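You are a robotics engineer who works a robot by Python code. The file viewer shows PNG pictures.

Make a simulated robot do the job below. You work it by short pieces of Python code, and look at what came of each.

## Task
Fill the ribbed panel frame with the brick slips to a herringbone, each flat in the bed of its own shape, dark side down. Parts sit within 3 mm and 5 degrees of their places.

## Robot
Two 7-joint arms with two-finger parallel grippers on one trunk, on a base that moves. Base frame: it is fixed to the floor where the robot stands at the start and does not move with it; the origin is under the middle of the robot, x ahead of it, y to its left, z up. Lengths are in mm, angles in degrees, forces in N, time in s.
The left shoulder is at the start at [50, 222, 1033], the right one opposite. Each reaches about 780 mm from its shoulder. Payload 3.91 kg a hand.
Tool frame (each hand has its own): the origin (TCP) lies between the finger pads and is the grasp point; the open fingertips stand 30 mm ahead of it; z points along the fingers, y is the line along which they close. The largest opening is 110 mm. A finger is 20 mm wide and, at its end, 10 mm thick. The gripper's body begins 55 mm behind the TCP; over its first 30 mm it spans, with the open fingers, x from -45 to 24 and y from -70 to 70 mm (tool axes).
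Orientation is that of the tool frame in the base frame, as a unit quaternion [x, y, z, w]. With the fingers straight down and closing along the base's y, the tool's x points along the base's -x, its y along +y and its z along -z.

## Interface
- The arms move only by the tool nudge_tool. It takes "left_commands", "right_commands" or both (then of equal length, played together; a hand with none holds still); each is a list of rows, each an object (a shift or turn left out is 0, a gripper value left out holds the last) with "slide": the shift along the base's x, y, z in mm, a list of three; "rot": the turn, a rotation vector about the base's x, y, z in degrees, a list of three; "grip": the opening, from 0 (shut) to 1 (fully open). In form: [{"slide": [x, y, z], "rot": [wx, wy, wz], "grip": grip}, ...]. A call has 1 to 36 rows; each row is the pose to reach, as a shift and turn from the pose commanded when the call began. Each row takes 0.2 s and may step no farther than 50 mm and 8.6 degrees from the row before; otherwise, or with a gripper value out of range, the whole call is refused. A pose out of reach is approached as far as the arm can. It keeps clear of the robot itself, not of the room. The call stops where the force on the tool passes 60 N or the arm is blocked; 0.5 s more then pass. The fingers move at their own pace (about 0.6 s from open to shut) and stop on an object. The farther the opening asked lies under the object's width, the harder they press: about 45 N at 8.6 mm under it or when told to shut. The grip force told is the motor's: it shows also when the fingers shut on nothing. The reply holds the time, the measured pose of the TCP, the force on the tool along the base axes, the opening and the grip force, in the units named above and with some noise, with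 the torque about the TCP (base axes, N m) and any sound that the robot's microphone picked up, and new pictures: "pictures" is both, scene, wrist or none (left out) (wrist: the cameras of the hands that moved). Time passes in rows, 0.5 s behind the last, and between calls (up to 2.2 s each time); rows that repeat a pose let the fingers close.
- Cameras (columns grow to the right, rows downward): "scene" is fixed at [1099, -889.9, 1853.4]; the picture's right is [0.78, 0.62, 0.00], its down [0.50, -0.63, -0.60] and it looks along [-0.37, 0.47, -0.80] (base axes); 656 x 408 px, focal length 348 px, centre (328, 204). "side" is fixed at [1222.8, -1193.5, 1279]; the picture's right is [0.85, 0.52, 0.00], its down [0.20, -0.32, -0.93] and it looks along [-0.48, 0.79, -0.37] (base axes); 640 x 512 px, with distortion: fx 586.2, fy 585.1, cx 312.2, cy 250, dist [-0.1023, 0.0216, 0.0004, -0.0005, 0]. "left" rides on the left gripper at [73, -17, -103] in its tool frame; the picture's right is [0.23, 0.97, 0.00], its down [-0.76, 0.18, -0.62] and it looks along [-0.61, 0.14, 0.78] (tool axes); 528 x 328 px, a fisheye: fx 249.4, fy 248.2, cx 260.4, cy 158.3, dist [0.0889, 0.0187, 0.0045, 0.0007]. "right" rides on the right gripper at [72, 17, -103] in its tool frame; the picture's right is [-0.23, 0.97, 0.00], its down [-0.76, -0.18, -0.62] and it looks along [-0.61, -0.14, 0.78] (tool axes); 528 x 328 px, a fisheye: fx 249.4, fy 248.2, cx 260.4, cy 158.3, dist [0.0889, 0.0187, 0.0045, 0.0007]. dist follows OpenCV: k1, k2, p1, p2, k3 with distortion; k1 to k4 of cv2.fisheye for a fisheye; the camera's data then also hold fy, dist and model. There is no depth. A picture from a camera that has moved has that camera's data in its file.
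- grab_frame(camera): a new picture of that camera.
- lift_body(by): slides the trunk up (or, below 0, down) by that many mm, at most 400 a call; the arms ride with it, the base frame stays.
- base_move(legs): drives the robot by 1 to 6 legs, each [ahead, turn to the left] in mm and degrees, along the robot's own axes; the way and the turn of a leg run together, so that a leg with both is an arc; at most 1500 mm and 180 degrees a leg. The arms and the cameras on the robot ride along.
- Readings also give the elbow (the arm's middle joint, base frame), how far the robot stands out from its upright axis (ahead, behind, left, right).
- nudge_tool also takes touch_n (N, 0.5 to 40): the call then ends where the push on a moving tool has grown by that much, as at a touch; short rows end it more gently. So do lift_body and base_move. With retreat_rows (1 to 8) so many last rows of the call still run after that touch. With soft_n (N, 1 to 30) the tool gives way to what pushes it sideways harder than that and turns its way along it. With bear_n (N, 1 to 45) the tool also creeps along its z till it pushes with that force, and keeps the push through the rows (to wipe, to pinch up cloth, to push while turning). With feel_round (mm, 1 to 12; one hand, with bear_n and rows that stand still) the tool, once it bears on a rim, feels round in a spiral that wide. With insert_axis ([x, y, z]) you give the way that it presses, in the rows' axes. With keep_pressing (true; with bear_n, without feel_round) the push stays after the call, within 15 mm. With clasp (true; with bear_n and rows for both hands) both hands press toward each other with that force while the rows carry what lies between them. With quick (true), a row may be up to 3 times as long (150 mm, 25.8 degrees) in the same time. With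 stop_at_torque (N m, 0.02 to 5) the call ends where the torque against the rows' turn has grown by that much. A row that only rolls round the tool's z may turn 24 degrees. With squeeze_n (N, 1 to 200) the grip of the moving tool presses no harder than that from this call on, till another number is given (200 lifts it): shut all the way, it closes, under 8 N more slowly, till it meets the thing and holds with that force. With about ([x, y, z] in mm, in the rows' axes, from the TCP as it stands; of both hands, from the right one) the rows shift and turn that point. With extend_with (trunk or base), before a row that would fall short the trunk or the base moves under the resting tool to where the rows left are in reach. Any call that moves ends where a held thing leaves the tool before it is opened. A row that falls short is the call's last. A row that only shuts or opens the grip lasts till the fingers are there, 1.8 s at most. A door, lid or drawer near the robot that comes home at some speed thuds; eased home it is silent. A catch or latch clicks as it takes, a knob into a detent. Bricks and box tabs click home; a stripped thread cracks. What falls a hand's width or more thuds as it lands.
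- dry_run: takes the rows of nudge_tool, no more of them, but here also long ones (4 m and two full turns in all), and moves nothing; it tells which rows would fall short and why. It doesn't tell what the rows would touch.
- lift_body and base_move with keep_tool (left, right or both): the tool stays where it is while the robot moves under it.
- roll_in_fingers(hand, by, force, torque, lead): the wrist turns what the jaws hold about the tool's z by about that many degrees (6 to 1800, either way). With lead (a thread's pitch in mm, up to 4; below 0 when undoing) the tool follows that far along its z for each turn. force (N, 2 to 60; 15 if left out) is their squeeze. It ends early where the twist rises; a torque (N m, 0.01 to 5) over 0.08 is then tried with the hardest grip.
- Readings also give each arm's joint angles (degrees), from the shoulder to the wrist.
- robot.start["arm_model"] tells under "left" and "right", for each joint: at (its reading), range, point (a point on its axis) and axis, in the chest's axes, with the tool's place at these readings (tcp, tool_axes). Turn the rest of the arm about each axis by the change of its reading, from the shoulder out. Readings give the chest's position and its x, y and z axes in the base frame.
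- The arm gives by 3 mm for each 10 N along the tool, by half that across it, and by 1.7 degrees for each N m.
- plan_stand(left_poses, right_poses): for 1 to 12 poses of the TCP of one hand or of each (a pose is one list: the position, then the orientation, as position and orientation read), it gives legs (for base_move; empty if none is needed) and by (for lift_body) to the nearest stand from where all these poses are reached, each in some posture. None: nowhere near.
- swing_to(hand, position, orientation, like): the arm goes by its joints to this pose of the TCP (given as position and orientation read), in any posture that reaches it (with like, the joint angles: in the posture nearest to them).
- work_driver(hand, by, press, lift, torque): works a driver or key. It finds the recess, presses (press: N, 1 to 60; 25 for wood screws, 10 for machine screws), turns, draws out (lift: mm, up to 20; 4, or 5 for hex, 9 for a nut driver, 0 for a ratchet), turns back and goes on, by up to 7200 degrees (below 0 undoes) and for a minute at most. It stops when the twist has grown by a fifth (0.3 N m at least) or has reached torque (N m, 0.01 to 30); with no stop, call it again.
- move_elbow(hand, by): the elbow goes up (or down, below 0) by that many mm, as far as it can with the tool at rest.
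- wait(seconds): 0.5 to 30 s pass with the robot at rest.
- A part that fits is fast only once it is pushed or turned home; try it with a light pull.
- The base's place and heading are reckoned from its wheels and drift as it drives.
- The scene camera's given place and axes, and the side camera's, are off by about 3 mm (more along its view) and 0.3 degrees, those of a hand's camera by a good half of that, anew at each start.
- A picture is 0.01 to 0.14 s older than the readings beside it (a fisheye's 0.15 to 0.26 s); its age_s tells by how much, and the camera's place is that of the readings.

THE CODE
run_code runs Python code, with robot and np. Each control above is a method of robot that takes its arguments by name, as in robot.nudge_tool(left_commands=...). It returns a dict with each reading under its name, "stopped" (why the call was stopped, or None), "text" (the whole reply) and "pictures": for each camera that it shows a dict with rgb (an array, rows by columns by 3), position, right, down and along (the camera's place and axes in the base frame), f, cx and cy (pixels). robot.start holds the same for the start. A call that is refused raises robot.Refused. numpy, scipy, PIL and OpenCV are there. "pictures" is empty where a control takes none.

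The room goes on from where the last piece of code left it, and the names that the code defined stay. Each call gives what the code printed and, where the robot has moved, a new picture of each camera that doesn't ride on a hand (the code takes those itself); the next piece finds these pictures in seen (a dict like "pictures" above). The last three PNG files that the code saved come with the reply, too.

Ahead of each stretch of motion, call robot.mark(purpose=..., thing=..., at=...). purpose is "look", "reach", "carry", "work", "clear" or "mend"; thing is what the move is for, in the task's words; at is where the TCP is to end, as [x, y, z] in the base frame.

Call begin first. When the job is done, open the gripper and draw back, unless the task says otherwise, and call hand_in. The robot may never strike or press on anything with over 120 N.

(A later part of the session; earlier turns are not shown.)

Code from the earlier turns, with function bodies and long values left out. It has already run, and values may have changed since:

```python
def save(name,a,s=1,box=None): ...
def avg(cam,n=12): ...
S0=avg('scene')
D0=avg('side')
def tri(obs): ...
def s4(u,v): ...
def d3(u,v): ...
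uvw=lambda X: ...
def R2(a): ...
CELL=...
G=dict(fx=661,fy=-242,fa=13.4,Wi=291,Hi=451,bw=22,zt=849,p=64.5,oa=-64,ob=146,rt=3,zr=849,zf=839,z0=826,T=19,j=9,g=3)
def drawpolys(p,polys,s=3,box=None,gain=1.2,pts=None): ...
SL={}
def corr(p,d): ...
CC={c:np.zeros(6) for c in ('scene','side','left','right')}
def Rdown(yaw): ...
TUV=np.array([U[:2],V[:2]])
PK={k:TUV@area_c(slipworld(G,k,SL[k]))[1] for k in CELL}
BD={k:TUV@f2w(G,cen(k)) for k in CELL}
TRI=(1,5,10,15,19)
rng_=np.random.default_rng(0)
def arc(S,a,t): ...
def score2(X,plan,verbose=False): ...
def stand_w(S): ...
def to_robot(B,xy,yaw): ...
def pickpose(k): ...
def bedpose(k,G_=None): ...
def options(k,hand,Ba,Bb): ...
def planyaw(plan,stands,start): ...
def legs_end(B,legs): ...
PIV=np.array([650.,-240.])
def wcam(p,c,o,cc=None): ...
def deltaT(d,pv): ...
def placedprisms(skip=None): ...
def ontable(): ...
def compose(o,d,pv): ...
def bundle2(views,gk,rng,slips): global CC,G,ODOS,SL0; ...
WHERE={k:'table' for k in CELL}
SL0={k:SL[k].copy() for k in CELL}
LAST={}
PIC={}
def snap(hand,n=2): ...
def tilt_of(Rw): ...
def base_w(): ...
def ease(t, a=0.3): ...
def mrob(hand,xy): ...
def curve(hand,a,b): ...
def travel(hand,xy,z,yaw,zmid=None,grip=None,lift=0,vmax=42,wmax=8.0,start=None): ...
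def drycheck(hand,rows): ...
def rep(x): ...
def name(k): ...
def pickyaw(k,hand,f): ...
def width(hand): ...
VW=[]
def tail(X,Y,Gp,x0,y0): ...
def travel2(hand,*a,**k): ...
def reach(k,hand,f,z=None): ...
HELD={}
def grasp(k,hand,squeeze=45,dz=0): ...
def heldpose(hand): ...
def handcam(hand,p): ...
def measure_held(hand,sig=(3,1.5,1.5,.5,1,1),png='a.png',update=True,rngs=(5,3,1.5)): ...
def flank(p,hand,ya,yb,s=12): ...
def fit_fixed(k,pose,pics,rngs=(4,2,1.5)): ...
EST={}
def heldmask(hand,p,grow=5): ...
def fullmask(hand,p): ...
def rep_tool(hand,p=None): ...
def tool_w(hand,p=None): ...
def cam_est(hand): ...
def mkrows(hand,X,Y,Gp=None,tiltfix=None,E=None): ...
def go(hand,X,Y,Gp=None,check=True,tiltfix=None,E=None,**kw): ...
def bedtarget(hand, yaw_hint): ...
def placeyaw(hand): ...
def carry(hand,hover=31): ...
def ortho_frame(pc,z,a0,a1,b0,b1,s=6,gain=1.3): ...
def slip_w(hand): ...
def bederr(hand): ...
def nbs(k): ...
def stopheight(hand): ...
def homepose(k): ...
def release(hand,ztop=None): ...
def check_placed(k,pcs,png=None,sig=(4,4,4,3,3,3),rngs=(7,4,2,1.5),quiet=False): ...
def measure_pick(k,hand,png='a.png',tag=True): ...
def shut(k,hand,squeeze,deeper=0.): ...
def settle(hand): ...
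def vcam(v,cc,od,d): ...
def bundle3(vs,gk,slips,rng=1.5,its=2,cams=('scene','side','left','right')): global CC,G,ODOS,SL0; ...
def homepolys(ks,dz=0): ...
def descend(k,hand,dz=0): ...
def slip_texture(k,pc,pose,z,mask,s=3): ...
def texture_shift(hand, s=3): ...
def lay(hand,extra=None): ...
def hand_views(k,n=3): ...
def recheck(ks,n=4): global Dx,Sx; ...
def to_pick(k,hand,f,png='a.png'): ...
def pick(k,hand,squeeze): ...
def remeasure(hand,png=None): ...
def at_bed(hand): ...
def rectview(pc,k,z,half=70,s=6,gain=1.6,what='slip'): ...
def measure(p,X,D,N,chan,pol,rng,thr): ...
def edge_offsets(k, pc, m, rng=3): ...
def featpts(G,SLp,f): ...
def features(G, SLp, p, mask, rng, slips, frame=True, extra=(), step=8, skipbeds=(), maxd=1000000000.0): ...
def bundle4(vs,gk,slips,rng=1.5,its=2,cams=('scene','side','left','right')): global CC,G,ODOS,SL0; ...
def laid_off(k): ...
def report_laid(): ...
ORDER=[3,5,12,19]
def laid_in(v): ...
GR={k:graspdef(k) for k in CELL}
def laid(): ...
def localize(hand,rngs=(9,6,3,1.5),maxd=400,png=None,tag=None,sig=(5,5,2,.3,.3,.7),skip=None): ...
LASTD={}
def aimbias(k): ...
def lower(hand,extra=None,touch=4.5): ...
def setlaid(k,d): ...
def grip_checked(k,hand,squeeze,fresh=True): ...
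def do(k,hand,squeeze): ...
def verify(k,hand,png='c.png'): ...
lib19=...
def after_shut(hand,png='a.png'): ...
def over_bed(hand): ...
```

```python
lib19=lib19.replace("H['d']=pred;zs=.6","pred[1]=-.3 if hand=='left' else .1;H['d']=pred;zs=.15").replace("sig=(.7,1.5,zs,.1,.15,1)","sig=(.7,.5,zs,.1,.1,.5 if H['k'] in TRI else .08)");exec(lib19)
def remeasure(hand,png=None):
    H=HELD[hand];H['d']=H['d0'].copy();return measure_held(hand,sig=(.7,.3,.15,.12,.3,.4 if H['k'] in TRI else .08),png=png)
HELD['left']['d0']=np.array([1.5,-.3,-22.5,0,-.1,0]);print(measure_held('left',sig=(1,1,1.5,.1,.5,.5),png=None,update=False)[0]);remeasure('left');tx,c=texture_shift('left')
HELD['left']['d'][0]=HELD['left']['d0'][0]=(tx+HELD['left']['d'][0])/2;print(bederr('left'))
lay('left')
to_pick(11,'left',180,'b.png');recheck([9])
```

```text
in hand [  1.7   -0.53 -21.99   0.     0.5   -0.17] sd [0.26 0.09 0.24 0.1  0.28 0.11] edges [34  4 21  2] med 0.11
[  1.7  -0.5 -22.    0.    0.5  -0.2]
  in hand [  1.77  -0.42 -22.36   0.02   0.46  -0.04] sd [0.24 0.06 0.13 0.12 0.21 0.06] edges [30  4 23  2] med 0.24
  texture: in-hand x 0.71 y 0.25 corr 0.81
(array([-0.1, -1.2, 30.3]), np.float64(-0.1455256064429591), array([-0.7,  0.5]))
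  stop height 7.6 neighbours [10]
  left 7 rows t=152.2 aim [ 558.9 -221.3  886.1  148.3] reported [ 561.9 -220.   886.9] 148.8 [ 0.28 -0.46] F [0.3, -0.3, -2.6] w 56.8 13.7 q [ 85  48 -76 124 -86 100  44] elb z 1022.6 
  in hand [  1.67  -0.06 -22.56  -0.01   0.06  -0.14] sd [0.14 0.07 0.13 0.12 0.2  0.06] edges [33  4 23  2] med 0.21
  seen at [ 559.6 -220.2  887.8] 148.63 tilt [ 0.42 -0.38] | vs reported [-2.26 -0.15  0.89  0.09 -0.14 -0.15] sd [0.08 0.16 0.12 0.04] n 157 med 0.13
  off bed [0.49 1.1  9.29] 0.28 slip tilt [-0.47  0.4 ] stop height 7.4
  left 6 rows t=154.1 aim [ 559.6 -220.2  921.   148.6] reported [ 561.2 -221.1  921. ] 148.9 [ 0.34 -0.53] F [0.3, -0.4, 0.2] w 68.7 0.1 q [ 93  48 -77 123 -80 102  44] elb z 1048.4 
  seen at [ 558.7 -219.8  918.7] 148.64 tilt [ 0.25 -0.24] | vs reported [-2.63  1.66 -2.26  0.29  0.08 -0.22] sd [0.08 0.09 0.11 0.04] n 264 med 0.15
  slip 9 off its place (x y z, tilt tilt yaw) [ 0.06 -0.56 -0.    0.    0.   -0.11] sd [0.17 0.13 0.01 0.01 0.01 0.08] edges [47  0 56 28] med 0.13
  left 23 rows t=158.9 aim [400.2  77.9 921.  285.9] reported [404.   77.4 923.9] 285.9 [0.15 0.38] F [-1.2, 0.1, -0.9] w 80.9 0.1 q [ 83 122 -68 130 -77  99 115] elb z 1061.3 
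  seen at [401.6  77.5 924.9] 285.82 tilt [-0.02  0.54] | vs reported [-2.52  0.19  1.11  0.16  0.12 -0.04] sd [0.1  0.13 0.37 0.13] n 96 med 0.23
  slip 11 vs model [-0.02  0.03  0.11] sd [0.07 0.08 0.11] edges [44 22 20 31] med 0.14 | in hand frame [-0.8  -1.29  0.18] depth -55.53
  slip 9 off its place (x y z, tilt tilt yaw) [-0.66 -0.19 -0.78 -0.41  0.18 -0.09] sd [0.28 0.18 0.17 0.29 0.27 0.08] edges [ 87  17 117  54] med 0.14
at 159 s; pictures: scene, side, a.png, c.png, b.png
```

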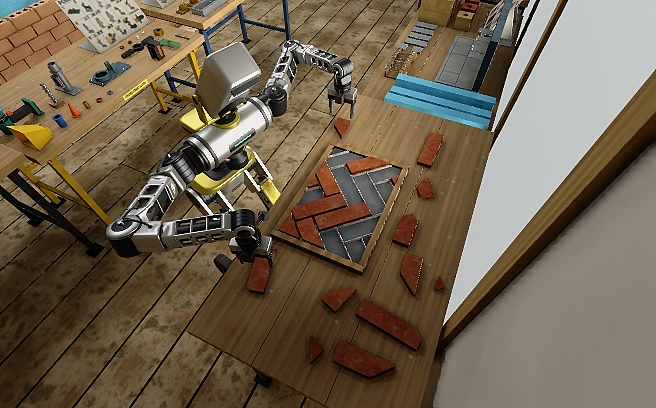

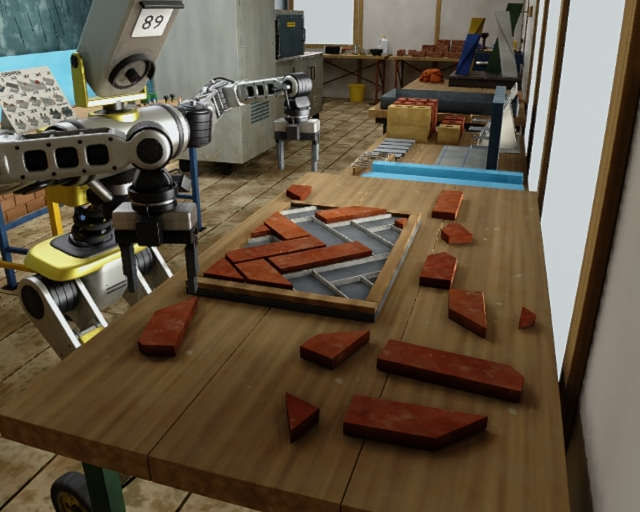

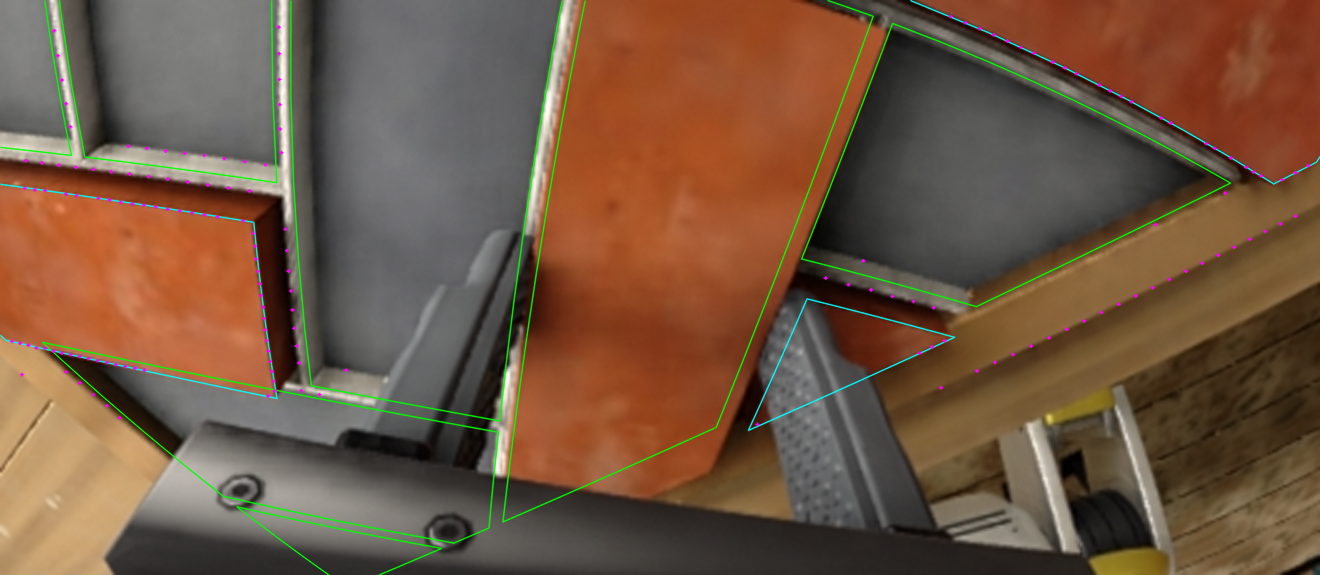

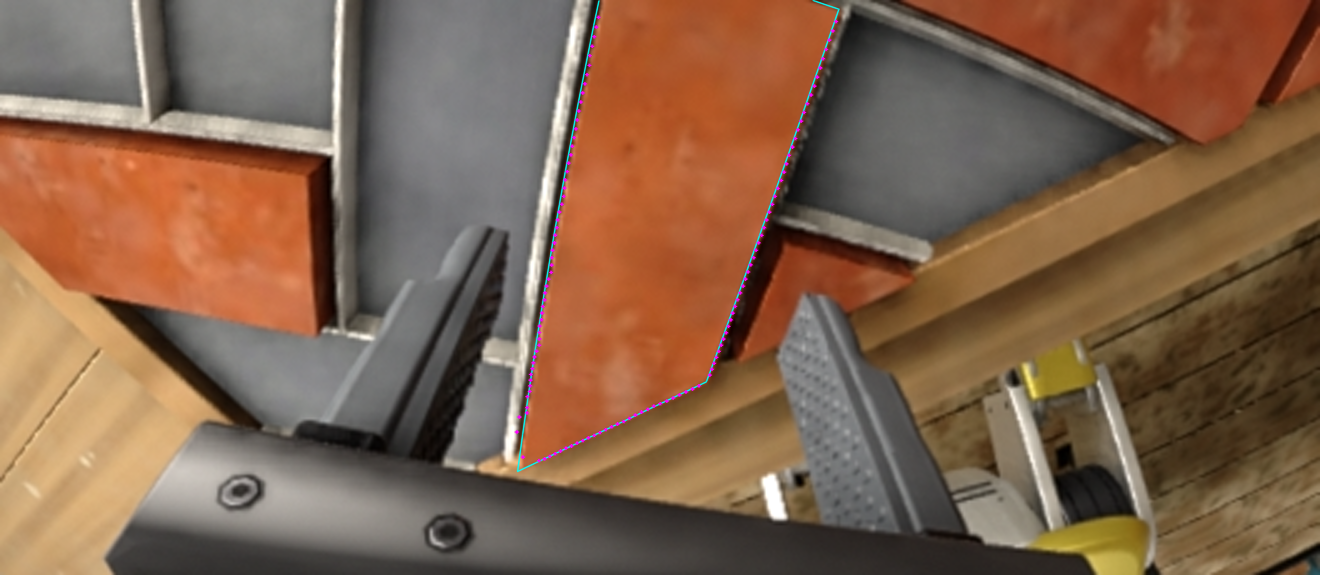

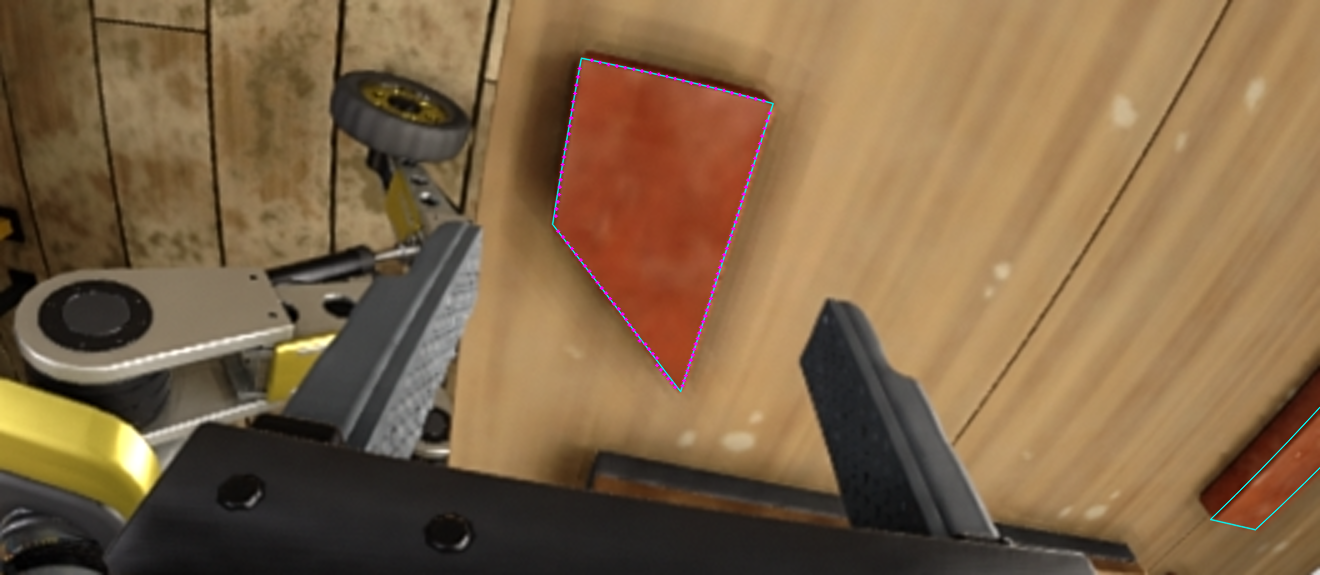

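```python
def do(k,hand,squeeze):
    pick(k,hand,squeeze);carry(hand);finish(k,hand)
def finish(k,hand):
    med,c=over_bed(hand);e,ey,tl=bederr(hand)
    if med>.55 or np.hypot(*e[:2])>6 or np.hypot(*tl)>1.5 or abs(width(hand)-GR[k][2])>1.5: raise RuntimeError('check the hold')
    lay(hand)
do(11,'left',13)
for a,b in [((755,14),(848,35)),((1143,112),(1298,69))]:
    X,e=tri([(corr(S0,CC['scene']),s4(*a)),(corr(D0,CC['side']),d3(*b))]);print(X,uvw(X),e)
```

```text
left 6 rows t=161.1 aim [400.2  77.9 861.6 286. ] reported [402.8  76.5 857.9] 285.7 [ 0.27 -0.05] F [-0.2, -0.2, 0.3] w 80.9 0.0 q [ 80 124 -81 132 -85  86 114] elb z 1064.0 
  seen at [400.4  77.2 859.7] 285.82 tilt [0.27 0.07] | vs reported [-2.44  0.77  1.75  0.12 -0.    0.09] sd [0.11 0.11 0.23 0.14] n 77 med 0.19
  slip 11 vs model [ 0.03  0.   -0.06] sd [0.07 0.07 0.12] edges [38 35 20 22] med 0.2 | in hand frame [-0.72  0.02  0.12] depth 9.74
  shut t=163.1 w 56.9 of 56.8 12.6 F [-0.8, 0.5, 2.7] [-0.03, -0.15, -0.05] predicted in hand [ -0.72   0.   -20.26   0.     0.     0.  ] 
  seen at [401.4  77.7 861.4] 286.07 tilt [ 0.11 -0.09] | vs reported [-1.71  0.54  0.    0.    0.    0.  ] sd [99. 99. 99. 99.] n 0 med 99
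  seen at [400.9  77.3 859.7] 286.04 tilt [0.11 0.02] | vs reported [-2.19  0.17 -1.65  0.11  0.   -0.03] sd [0.12 0.11 0.24 0.14] n 62 med 0.14
  predicted [ -0.72  -0.3  -18.96   0.     0.     0.  ] depth 11.0
  in hand [ -1.22  -0.87 -19.27  -0.01   0.07  -0.01] sd [0.1  0.08 0.13 0.1  0.1  0.07] edges [25 12 10 20] med 0.29
  texture: in-hand x -1.61 y -0.53 corr 0.76
  left 22 rows t=167.7 aim [ 555.3 -313.3  906.2  238.2] reported [ 557.1 -313.8  906.3] 238.3 [-0.23 -0.24] F [-0.2, -0.4, -2.5] w 56.8 12.2 q [ 92  30 -80 117 -83  99 146] elb z 1048.7 
  in hand [ -1.46  -0.14 -19.31  -0.01   0.07  -0.04] sd [0.25 0.12 0.14 0.12 0.28 0.07] edges [ 4  0 10 21] med 0.16
  texture: in-hand x -1.45 y -0.48 corr 0.89
  seen at [ 554.5 -315.1  905.8] 238.26 tilt [-0.15 -0.25] | vs reported [-2.58 -1.38 -0.65  0.02 -0.1  -0.04] sd [0.06 0.09 0.14 0.04] n 273 med 0.08
  F [0.1, -0.4, -1.3] w 56.8 off bed [-0.18 -2.13 30.57] 0.02 slip tilt [0.12 0.19]
  stop height 10.7 neighbours [10, 12]
  left 7 rows t=169.8 aim [ 555.1 -312.9  886.1  238.2] reported [ 557.5 -310.4  886.4] 238.3 [-0.22 -0.22] F [0.5, -0.4, -1.7] w 56.8 12.7 q [ 90  31 -82 118 -86  97 146] elb z 1036.4 
  in hand [ -1.39  -0.38 -19.4   -0.01   0.25  -0.03] sd [0.1  0.07 0.12 0.12 0.19 0.07] edges [24 11 10 21] med 0.11
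  seen at [ 555.  -311.2  885.7] 238.28 tilt [-0.15 -0.24] | vs reported [-2.51 -0.85 -0.63 -0.02 -0.07 -0.06] sd [0.06 0.08 0.12 0.04] n 269 med 0.1
  off bed [ 0.12  1.86 10.43] 0.04 slip tilt [0.03 0.03] stop height 10.6
  left 6 rows t=171.6 aim [ 555.  -311.2  921.   238.3] reported [ 558.9 -310.3  920.3] 238.3 [-0.24 -0.25] F [-0.2, 0.1, 0.0] w 68.8 0.0 q [ 93  30 -78 116 -81 100 146] elb z 1055.0 
  seen at [ 555.  -312.7  918.9] 238.26 tilt [-0.04 -0.23] | vs reported [-3.6  -2.38 -1.45  0.02 -0.2  -0.07] sd [0.07 0.09 0.15 0.03] n 339 med 0.15
  slip 11 off its place (x y z, tilt tilt yaw) [ 0.1  -0.23 -0.    0.   -0.   -0.23] sd [0.07 0.08 0.01 0.01 0.01 0.11] edges [44 22 20 31] med 0.31
[364.4 627.1 798.5] [499.1 526.3 798.5] [array([-0.7, -0.1]), array([1., 0.])]
[853.3 739.3 802. ] [1000.8  522.8  802. ] [array([0.1, 0. ]), array([-0.1,  0. ])]
at 172 s; pictures: scene, side, b.png, a.png, c.png
```

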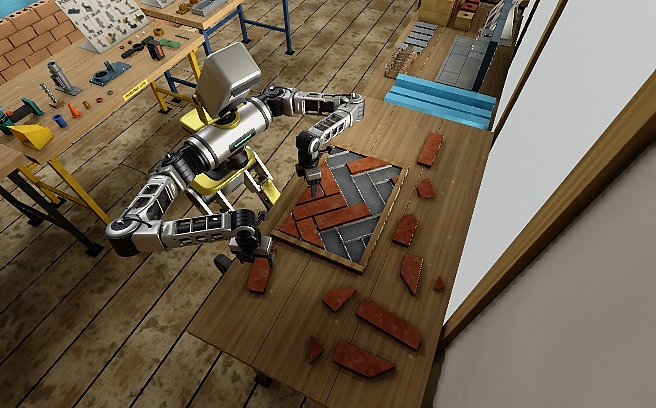

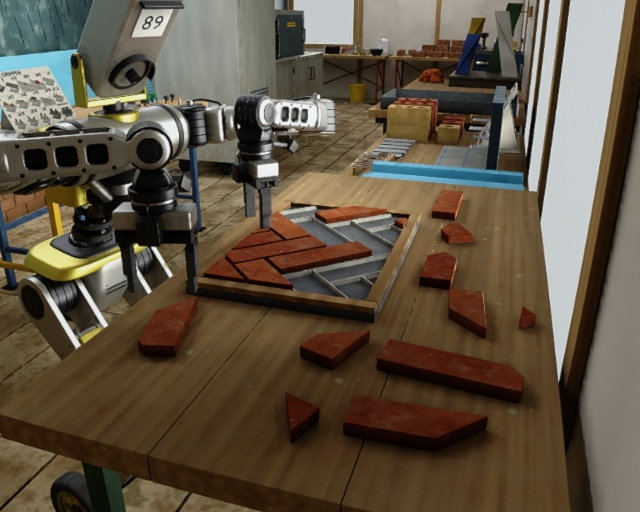

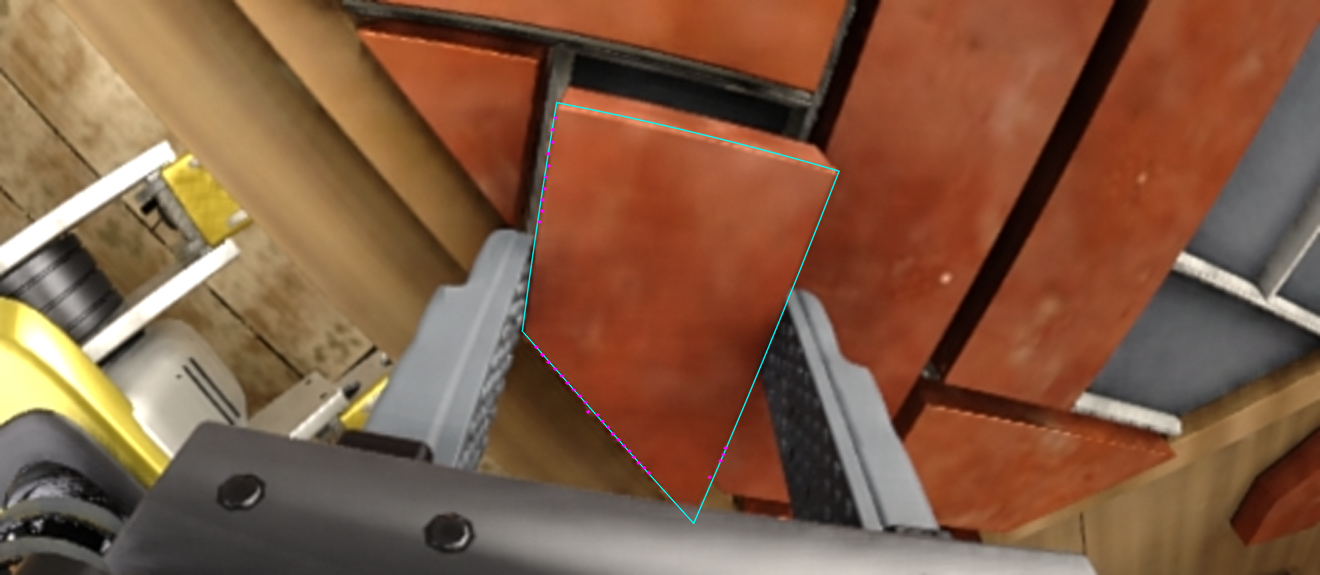

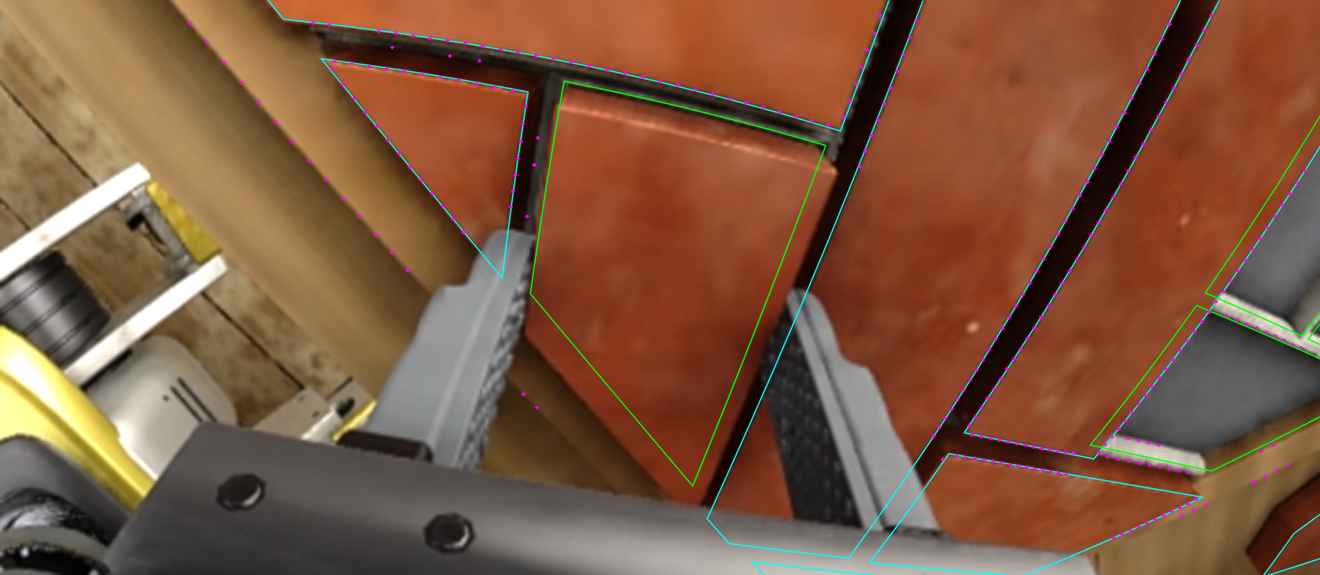

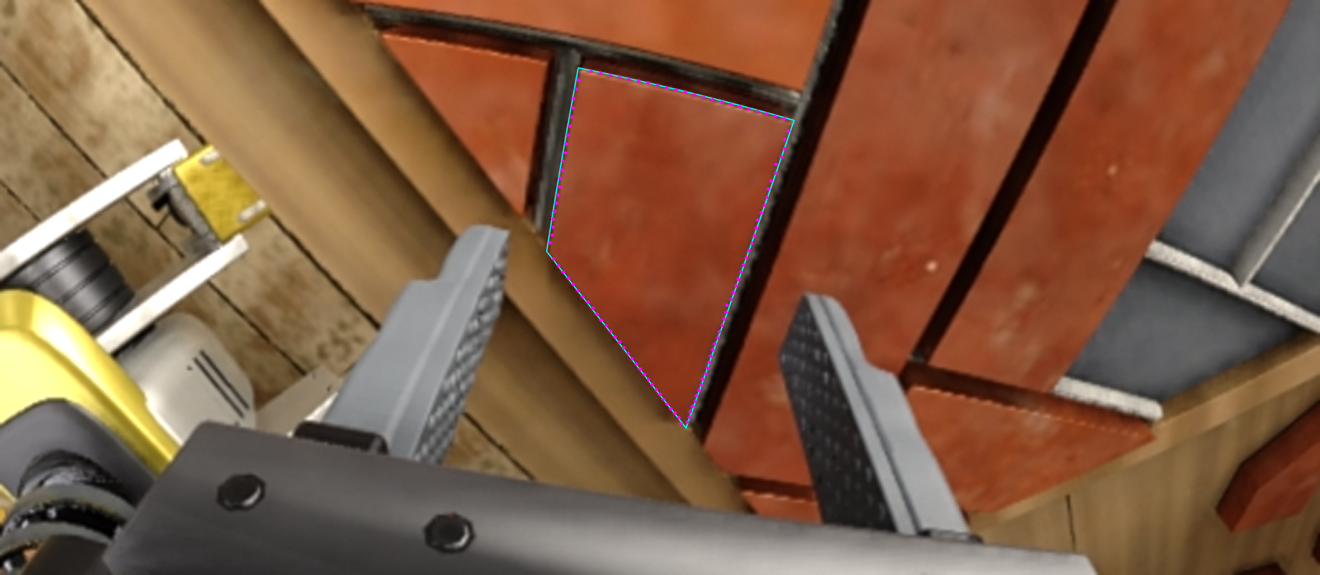

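```python
B=base_w()+np.r_[-2.5,-.5,0];Snow=np.r_[TUV@B[:2],B[2]-G['fa']];print(Snow)
for k in CELL:
    if WHERE[k]=='table': PK[k]=TUV@pickpose(k)[0];BD[k]=TUV@bedpose(k)[0]
def opt2(plan):
    X=np.c_[np.tile(Snow,(20000,1)),rng_.uniform(50,250,20000),rng_.uniform(10,60,20000),rng_.uniform(-150,100,20000),rng_.uniform(-70,0,20000)]
    for it in range(25):
        s=score2(X,plan);E=X[np.argsort(-s)[:60]];X=np.vstack([E,E[rng_.integers(0,60,2500)]+rng_.normal(size=(2500,7))*[0,0,0,15,4,15,4]*0.88**it])
    s=score2(X,plan);x=X[[s.argmax()]];print('score',s.max(),x);score2(x,plan,True);return x[0]
P2=[(2,'right',0,1),(1,'right',1,1),(15,'right',1,1),(14,'right',1,1),(7,'right',1,1),(6,'right',1,1),(4,'right',1,1),(17,'right',1,2),(8,'left',2,2),(16,'left',2,2)]
x=opt2(P2);S2=arc(x[None,:3],x[3:4],x[4:5])[0];S3=arc(S2[None],x[5:6],x[6:7])[0];SW=[B,stand_w(S2),stand_w(S3)]
YP=planyaw(P2,SW,{'left':238,'right':-60})
for hand,st in (('left',2),('right',1)): print(hand,[(o['f'],round(o['ya']),round(o['ja']),round(o['yb']),round(o['jb']),o['xa'].round(),o['xb'].round()) for o in options(16,hand,SW[st],SW[st])])
print([(o['f'],round(o['ya']),round(o['ja']),round(o['yb']),round(o['jb'])) for o in options(4,'left',SW[2],SW[2])])
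```

```text
[ 115.1 -420.8  -13.1]
score 4.249503644702282 [[ 115.1 -420.8  -13.1  161.6   43.5  -39.2  -38.4]]
[array([ 115., -421.,  -13.]), array([ 271., -397.,   30.]), array([ 233., -405.,   -8.])]
{2: (120, 70), 1: (55, 43), 15: (13, 52), 14: (67, 24), 7: (118, 87), 6: (96, 152), 4: (185, 189), 17: (163, 134), 8: (66, 42), 16: (68, 49)}
left cost 520
   8 flip 0 180 pick [508. 489.] 277 j7 95  place [320. 124.] 143 j7 45 pen 0
   16 flip 0 0 pick [576. 276.] 128 j7 -30  place [490. -94.] -37 j7 -157 pen 166
right cost 1484
   2 flip 180 0 pick [ 413. -262.] -61 j7 73  place [296.  50.] -165 j7 -86 pen 0
   1 flip 180 0 pick [ 137. -671.] -276 j7 -7  place [272. 102.] -165 j7 -90 pen 0
   15 flip 180 0 pick [ 536. -512.] -305 j7 -112  place [ 327. -332.] -120 j7 17 pen 0
   14 flip 180 0 pick [ 251. -712.] -209 j7 10  place [ 311. -289.] -165 j7 -38 pen 0
   7 flip 180 0 pick [ 352. -616.] -217 j7 -21  place [ 371. -133.] -255 j7 -148 pen 85
   6 flip 0 0 pick [ 203. -528.] -319 j7 -63  place [ 434. -118.] -75 j7 41 pen 0
   4 flip 180 0 pick [ 473. -302.] -121 j7 26  place [447. -44.] -165 j7 -53 pen 0
   17 flip 0 0 pick [ 453. -457.] -115 j7 56  place [ 416. -119.] -37 j7 76 pen 0
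left [(0, 128, -30, -37, -157, array([576., 276.]), array([490., -94.])), (180, 308, 150, 143, 23, array([576., 276.]), array([490., -94.]))]
right [(0, -271, -124, -75, 67, array([ 587., -129.]), array([ 289., -365.])), (180, -91, 56, -255, -113, array([ 587., -129.]), array([ 289., -365.]))]
[(0, 98, -49, 53, -79), (180, 278, 131, 233, 101)]
at 172 s; pictures: none, as the robot has not moved
```

```python
Bn=base_w();xy=np.array([508,489])@R2(Bn[2]).T+Bn[:2]
robot.mark(purpose='clear',thing='panel frame (left hand out of the way, toward the slip for bed 8)',at=rep(np.r_[xy,935]))
go('left',*travel2('left',xy,935,277+Bn[2],grip=81/110))
recheck([11,10,9])
snap('right');measure_pick(2,'right','b.png');pick(2,'right',17)
def lift(hand,h=64):
    x0,_,y0=tool_w(hand);u=np.array([.08,.33,.67,.92,1]);X=np.c_[np.tile(x0[:2],(5,1)),x0[2]+u*h];k=HELD[hand]['k']
    robot.mark(purpose='carry',thing=name(k),at=rep(np.r_[bedpose(k)[0],886]))
    return go(hand,X,np.full(5,y0))
lift('right');remeasure('right','c.png')
```

```text
left 17 rows t=175.1 aim [718.8 107.3 935.  277.1] reported [722. 109. 937.] 276.8 [ 0.07 -0.25] F [0.1, 0.4, -0.2] w 80.6 0.0 q [ 95  56 -78  53 -97 104  94] elb z 1057.4 
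  slip 11 off its place (x y z, tilt tilt yaw) [-0.06 -0.4  -0.76 -0.28 -0.4  -0.17] sd [0.09 0.1  0.26 0.39 0.49 0.11] edges [82 28 26 58] med 0.17
  slip 10 off its place (x y z, tilt tilt yaw) [ 0.53  0.21 -0.42 -0.81 -0.85 -0.36] sd [0.13 0.24 0.36 0.94 1.37 0.32] edges [27 23 43] med 0.14
  slip 9 off its place (x y z, tilt tilt yaw) [-0.57 -0.24 -0.75 -0.41  0.26 -0.09] sd [0.28 0.18 0.17 0.29 0.26 0.07] edges [ 87  17 117  54] med 0.13
  seen at [ 623.8 -645.6  923.1] -60.42 tilt [-0.08 -0.06] | vs reported [-1.53 -4.12 -1.6   0.02 -0.1   0.04] sd [0.1  0.19 0.28 0.06] n 136 med 0.13
  slip 2 vs model [ 0.03 -0.05 -0.07] sd [0.08 0.14 0.1 ] edges [17 50 14 37  5] med 0.18 | in hand frame [-1.45 -0.47 -0.21] depth -53.71
  right 6 rows t=176.6 aim [ 622.7 -644.6  861.6  -60.6] reported [ 622.6 -639.9  862.6] -60.3 [-0.2   0.02] F [-0.1, 0.5, -0.7] w 80.3 0.1 q [ 109   58 -110  111  -82   83  -69] elb z 1082.5 
  seen at [ 622.2 -643.8  861. ] -60.43 tilt [-0.11 -0.02] | vs reported [-0.33 -3.93 -1.6  -0.04 -0.1  -0.17] sd [0.09 0.16 0.24 0.1 ] n 86 med 0.19
  slip 2 vs model [ 0.06 -0.06  0.06] sd [0.07 0.13 0.09] edges [ 0 48 17 37] med 0.26 | in hand frame [ 0.96  0.05 -0.13] depth 8.41
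  shut t=178.6 w 56.7 of 56.8 13.3 F [-0.2, 0.9, 0.3] [0.02, 0.02, 0.02] predicted in hand [  0.97   0.   -21.58   0.    -0.04   0.  ] 
  seen at [ 620.4 -643.3  862.1] -60.35 tilt [-0.26  0.02] | vs reported [-2.23 -3.41 -0.38  0.01  0.04 -0.08] sd [1.84 2.78 0.98 0.41] n 13 med 0.04
  seen at [ 621.9 -643.6  860.5] -60.47 tilt [-0.1  -0.01] | vs reported [-0.67 -3.65 -2.02 -0.03 -0.12 -0.2 ] sd [0.09 0.16 0.28 0.1 ] n 72 med 0.23
  predicted [  0.97   0.1  -20.28   0.    -0.04   0.  ] depth 9.7
  in hand [  1.41   0.31 -20.35   0.01   0.01   0.  ] sd [0.14 0.06 0.13 0.1  0.1  0.06] edges [ 0 33 17 20] med 0.24
  texture: in-hand x 0.85 y 0.31 corr 0.9
  right 5 rows t=179.9 aim [ 621.9 -643.6  924.5  -60.5] reported [ 624.  -639.4  925. ] -60.4 [-0.12  0.1 ] F [-0.5, -0.1, -3.0] w 56.7 13.6 q [ 114   58 -105  109  -76   92  -70] elb z 1102.2 
  in hand [  2.43  -0.16 -20.48   0.02   0.01   0.03] sd [0.13 0.06 0.14 0.12 0.27 0.06] edges [ 0 37 17 20] med 0.26
at 180 s; pictures: scene, side, b.png, a.png, c.png
```

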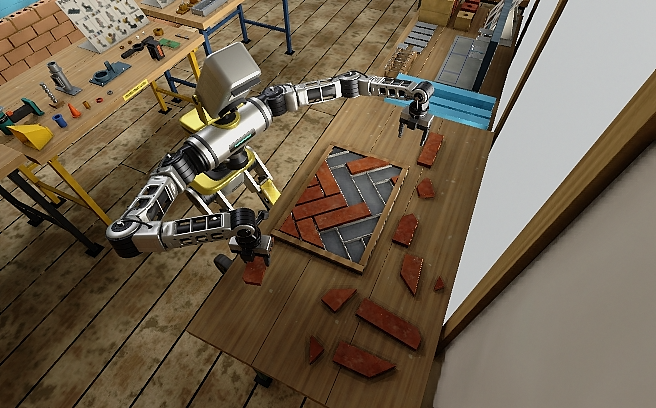

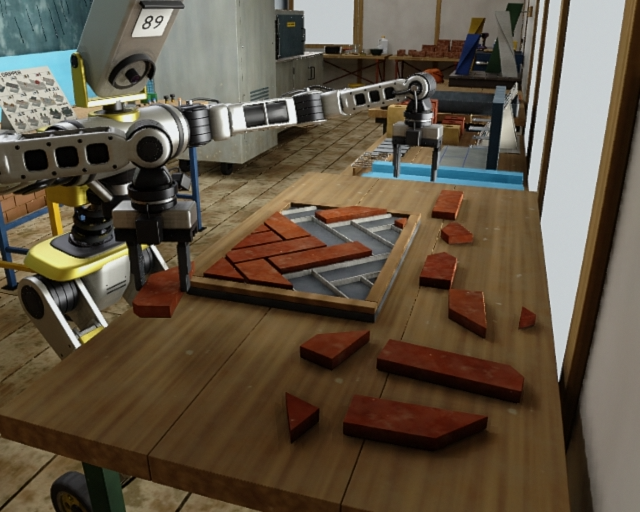

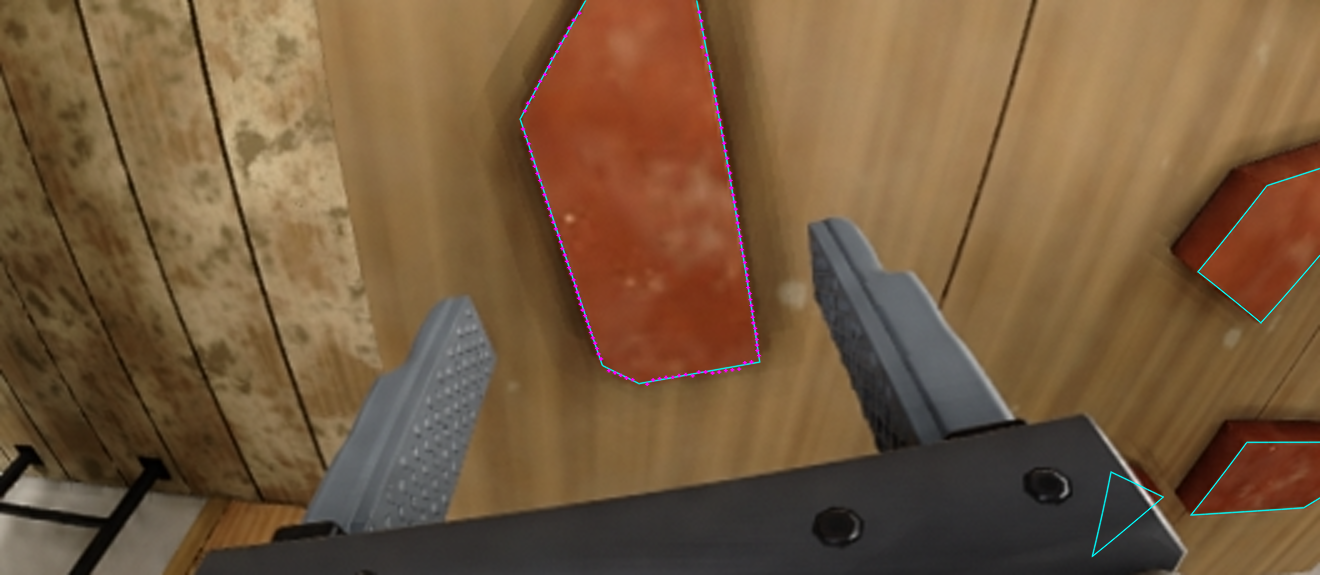

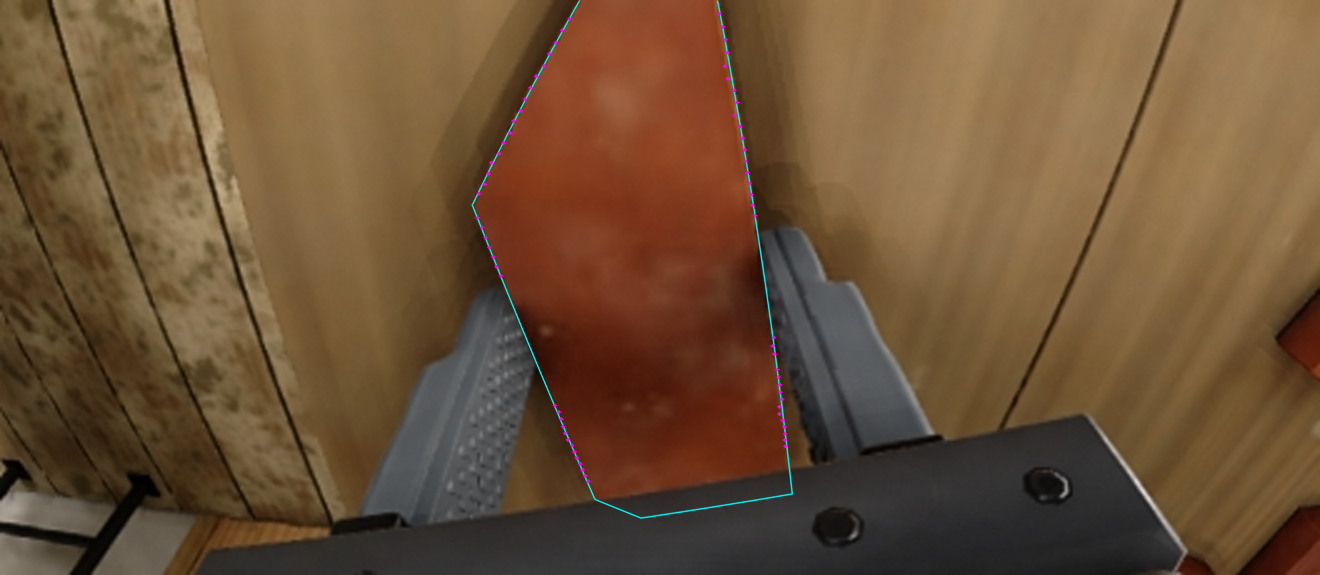

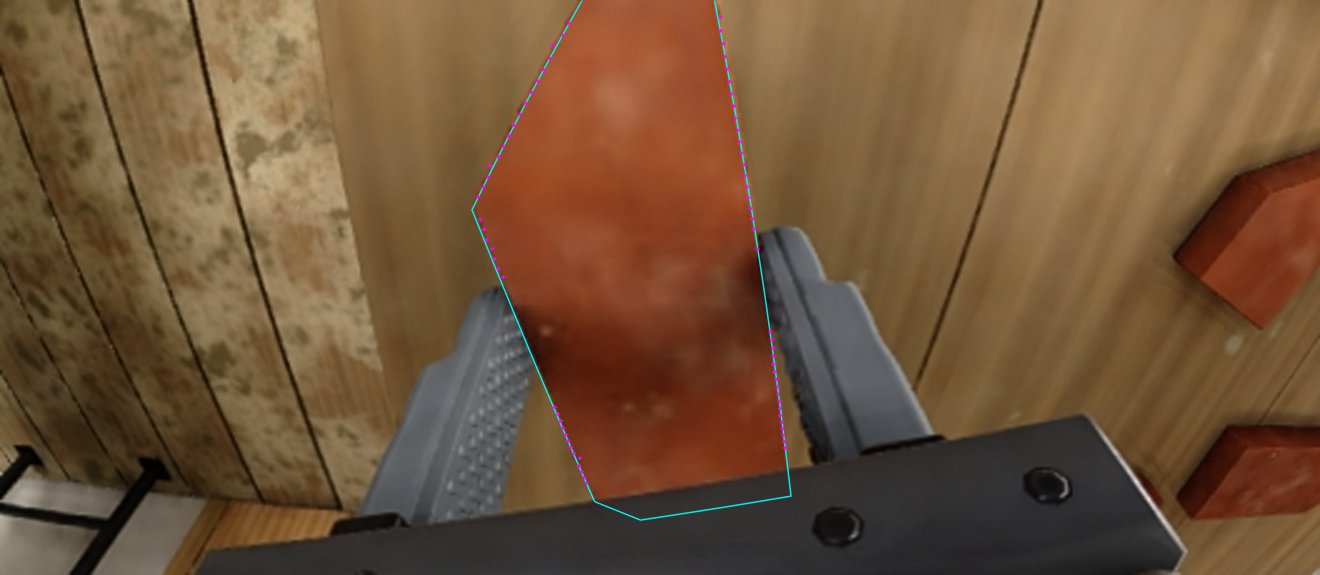

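```python
import inspect
import dis
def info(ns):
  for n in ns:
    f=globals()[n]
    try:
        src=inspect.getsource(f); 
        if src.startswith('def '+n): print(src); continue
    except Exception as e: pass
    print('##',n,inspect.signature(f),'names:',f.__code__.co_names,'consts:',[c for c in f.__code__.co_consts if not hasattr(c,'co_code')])
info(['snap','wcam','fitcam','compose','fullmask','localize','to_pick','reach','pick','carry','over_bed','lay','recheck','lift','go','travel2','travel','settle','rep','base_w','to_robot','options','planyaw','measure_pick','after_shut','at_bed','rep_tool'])
print(LASTD if 'LASTD' in globals() else None); print(EST.keys(), HELD, PIV)
```

```text
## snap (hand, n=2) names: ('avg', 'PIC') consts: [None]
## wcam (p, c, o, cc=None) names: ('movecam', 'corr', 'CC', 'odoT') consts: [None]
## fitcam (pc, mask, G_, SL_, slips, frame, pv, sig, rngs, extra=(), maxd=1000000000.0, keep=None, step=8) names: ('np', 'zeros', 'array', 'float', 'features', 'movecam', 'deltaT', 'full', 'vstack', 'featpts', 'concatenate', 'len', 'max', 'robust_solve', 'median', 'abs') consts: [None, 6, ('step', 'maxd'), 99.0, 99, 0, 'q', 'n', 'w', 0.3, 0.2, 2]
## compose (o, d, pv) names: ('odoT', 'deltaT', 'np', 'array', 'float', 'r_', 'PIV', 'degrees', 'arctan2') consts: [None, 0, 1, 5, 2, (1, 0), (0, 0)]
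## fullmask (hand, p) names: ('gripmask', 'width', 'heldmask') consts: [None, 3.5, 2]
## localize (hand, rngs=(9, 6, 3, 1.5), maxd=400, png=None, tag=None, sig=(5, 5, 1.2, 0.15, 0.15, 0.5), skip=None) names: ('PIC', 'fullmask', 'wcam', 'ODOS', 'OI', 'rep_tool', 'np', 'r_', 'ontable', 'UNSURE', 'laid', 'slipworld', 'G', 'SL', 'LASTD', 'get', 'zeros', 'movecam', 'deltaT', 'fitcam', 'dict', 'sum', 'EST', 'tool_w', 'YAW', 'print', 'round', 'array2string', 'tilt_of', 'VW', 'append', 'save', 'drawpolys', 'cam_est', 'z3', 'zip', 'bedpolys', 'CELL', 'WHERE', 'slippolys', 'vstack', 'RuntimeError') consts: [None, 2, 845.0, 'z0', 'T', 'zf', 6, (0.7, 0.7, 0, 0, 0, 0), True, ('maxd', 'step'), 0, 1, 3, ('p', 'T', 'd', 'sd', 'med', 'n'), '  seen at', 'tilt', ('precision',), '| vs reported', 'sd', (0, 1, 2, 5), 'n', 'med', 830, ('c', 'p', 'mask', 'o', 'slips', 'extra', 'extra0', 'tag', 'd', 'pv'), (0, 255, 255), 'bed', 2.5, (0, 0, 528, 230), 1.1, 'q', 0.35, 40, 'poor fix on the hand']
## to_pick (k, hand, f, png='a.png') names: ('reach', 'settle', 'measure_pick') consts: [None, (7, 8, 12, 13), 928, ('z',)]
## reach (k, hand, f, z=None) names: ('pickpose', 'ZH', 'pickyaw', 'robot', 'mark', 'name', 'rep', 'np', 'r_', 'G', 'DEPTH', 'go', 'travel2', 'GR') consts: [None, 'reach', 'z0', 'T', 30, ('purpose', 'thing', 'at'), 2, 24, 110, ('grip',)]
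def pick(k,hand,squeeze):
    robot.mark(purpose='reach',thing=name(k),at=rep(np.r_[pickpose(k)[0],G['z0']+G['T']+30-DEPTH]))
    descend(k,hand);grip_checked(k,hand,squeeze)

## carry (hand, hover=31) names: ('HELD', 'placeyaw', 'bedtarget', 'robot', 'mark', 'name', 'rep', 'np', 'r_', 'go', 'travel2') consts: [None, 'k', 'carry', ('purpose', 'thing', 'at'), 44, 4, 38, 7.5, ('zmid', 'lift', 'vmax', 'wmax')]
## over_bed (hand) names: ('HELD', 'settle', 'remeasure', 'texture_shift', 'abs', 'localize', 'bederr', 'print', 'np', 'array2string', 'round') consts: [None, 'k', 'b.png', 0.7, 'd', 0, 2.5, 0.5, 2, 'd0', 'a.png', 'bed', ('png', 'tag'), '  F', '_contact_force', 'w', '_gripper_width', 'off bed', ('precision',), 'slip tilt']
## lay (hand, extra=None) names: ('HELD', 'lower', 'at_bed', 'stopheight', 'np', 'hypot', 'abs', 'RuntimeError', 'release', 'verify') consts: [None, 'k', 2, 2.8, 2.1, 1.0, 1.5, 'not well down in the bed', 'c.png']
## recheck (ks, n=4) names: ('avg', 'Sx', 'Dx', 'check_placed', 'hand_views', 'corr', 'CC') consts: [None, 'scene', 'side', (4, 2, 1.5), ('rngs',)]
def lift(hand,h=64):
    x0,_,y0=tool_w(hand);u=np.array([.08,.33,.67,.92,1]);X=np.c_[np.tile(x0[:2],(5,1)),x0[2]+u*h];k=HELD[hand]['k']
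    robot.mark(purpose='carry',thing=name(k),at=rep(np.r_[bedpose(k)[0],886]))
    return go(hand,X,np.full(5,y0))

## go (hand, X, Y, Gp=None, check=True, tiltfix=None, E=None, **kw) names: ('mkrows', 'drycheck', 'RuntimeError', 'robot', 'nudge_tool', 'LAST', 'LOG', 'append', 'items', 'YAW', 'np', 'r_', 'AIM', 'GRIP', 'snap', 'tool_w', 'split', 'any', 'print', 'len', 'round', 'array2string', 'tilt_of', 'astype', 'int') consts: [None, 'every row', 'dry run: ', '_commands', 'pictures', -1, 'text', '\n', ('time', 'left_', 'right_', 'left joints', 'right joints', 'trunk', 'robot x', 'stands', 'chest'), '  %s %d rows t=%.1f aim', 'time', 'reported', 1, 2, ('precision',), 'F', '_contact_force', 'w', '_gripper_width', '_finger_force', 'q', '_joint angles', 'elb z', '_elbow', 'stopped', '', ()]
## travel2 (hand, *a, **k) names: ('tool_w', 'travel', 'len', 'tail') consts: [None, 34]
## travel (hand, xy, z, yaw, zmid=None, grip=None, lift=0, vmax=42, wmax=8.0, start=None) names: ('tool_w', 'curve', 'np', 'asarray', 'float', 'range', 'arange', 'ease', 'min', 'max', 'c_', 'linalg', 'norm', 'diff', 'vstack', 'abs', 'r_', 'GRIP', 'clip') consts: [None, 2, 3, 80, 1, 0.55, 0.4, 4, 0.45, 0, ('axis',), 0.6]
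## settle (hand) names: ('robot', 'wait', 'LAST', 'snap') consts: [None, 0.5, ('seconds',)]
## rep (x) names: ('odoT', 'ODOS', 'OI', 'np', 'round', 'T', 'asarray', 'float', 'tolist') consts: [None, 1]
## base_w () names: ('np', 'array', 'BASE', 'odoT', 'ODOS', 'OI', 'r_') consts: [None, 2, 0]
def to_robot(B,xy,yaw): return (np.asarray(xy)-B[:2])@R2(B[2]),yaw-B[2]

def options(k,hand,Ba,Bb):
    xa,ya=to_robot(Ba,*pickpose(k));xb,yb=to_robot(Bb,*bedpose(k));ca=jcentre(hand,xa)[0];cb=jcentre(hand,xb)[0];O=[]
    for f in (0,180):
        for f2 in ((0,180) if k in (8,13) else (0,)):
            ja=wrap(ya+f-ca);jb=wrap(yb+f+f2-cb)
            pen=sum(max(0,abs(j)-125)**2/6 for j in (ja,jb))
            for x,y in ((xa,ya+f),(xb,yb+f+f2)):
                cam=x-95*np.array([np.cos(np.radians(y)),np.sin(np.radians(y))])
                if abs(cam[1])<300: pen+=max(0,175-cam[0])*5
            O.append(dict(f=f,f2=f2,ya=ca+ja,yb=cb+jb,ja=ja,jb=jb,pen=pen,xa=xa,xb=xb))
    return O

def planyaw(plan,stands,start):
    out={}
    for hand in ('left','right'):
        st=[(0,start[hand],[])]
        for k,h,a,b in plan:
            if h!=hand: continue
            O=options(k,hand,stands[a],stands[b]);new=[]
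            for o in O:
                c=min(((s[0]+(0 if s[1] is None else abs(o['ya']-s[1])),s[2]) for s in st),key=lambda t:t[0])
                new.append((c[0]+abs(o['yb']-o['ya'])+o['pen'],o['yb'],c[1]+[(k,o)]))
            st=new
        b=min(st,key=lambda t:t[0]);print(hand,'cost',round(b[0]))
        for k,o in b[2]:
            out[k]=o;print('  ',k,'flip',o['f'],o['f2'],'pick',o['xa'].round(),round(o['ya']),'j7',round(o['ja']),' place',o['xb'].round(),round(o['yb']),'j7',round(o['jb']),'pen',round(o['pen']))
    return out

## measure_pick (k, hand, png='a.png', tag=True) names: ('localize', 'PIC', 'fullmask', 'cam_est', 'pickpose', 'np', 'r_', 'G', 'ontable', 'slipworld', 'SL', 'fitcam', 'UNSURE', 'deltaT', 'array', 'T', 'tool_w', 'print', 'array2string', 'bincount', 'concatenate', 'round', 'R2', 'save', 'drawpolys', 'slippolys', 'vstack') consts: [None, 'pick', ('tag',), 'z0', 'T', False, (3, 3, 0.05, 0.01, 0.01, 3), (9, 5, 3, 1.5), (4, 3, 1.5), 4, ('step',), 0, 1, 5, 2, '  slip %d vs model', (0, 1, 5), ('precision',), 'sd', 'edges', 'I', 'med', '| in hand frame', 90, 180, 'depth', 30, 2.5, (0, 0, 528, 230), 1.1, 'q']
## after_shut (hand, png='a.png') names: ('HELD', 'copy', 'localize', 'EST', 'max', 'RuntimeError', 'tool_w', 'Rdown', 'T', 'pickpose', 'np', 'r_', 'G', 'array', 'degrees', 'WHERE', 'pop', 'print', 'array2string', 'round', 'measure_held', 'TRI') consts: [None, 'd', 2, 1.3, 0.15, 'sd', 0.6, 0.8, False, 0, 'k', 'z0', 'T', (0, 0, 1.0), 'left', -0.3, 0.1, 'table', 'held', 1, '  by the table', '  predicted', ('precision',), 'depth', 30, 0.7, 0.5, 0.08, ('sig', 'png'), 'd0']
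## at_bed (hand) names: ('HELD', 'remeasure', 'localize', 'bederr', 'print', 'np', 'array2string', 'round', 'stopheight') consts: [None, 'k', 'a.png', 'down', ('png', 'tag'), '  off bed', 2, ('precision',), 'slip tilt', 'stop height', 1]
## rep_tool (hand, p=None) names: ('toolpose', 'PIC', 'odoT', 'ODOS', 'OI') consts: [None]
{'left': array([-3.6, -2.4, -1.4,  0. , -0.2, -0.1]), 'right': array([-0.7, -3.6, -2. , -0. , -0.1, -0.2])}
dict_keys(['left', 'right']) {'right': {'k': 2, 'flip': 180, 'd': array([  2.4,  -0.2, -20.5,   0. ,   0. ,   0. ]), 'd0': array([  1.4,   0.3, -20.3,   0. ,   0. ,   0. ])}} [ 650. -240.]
at 180 s; pictures: none, as the robot has not moved
```

```python
ps=avg('scene',4);pd=avg('side',4)
B0=base_w();print(B0)
polys=[]
for hand in ('left','right'):
    x,Rw,y=tool_w(hand);xr,_=to_robot(B0,x[:2],0);path=[]
    for t in np.linspace(0,1,9):
        B=legs_end(B0,[[162*t+1e-6,45*t+1e-6]]);path.append(np.r_[B[:2]+R2(B[2])@xr,x[2]-30])
    path=np.array(path);print(hand,xr.round(),path[[0,4,8]].round())
    polys.append((np.vstack([path,path[::-1]]),(0,255,0)))
save('a.png',drawpolys(corr(ps,CC['scene']),polys,2));save('b.png',drawpolys(corr(pd,CC['side']),polys,2))
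B2=legs_end(B0,[[162,45]]);print(B2,TUV@B2[:2],B2[2]-G['fa'])
print(LAST['right']['text'])
```

```text
[ 211.5 -382.4    0.1]
left [511. 491.] [[722. 109. 907.]
 [574. 283. 907.]
 [371. 387. 907.]]
right [ 412. -258.] [[ 624. -639.  895.]
 [ 770. -446.  895.]
 [ 831. -212.  895.]]
[ 357.3 -321.8   45.1] [ 273.5 -395.5] 31.869658387873812
time: 179.9
left_position: [717.3, 104.9, 935.9]
left_orientation: [0.662, 0.749, -0.001, 0.002]
left_contact_force: [0.4, 0.1, -0.5]
left_moment: [0.04, -0.01, -0.01]
left_gripper_width: 80.6
left_finger_force: 0.1
left_joint angles: [95.3, 55.8, -78.5, 53.5, -97.0, 104.4, 93.9]
left_elbow: [442.5, 68.7, 1057.4]
right_position: [622.3, -644.9, 926.4]
right_orientation: [0.502, 0.865, 0.0, -0.002]
right_contact_force: [-0.5, -0.1, -3.0]
right_moment: [0.0, 0.01, 0.01]
right_gripper_width: 56.7
right_finger_force: 13.6
right_joint angles: [114.4, 58.1, -105.0, 108.8, -76.0, 91.6, -70.3]
right_elbow: [421.6, -848.4, 1102.2]
right joints allow a turn about the tool's z of: [250.0, -100.0]
trunk travel left (down, up): [-277.0, 206.0]
robot x, y, heading: [208.6, -388.7, 0.3]
stands out: [569.0, 293.0, 589.0, 532.0]
chest position: [208.9, -388.5, 1036.3]
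chest axes: [[1.0, 0.0041, -0.0001], [-0.0041, 1.0, 0.0001], [0.0001, -0.0001, 1.0]]
at 180 s; pictures: a.png, b.png
```

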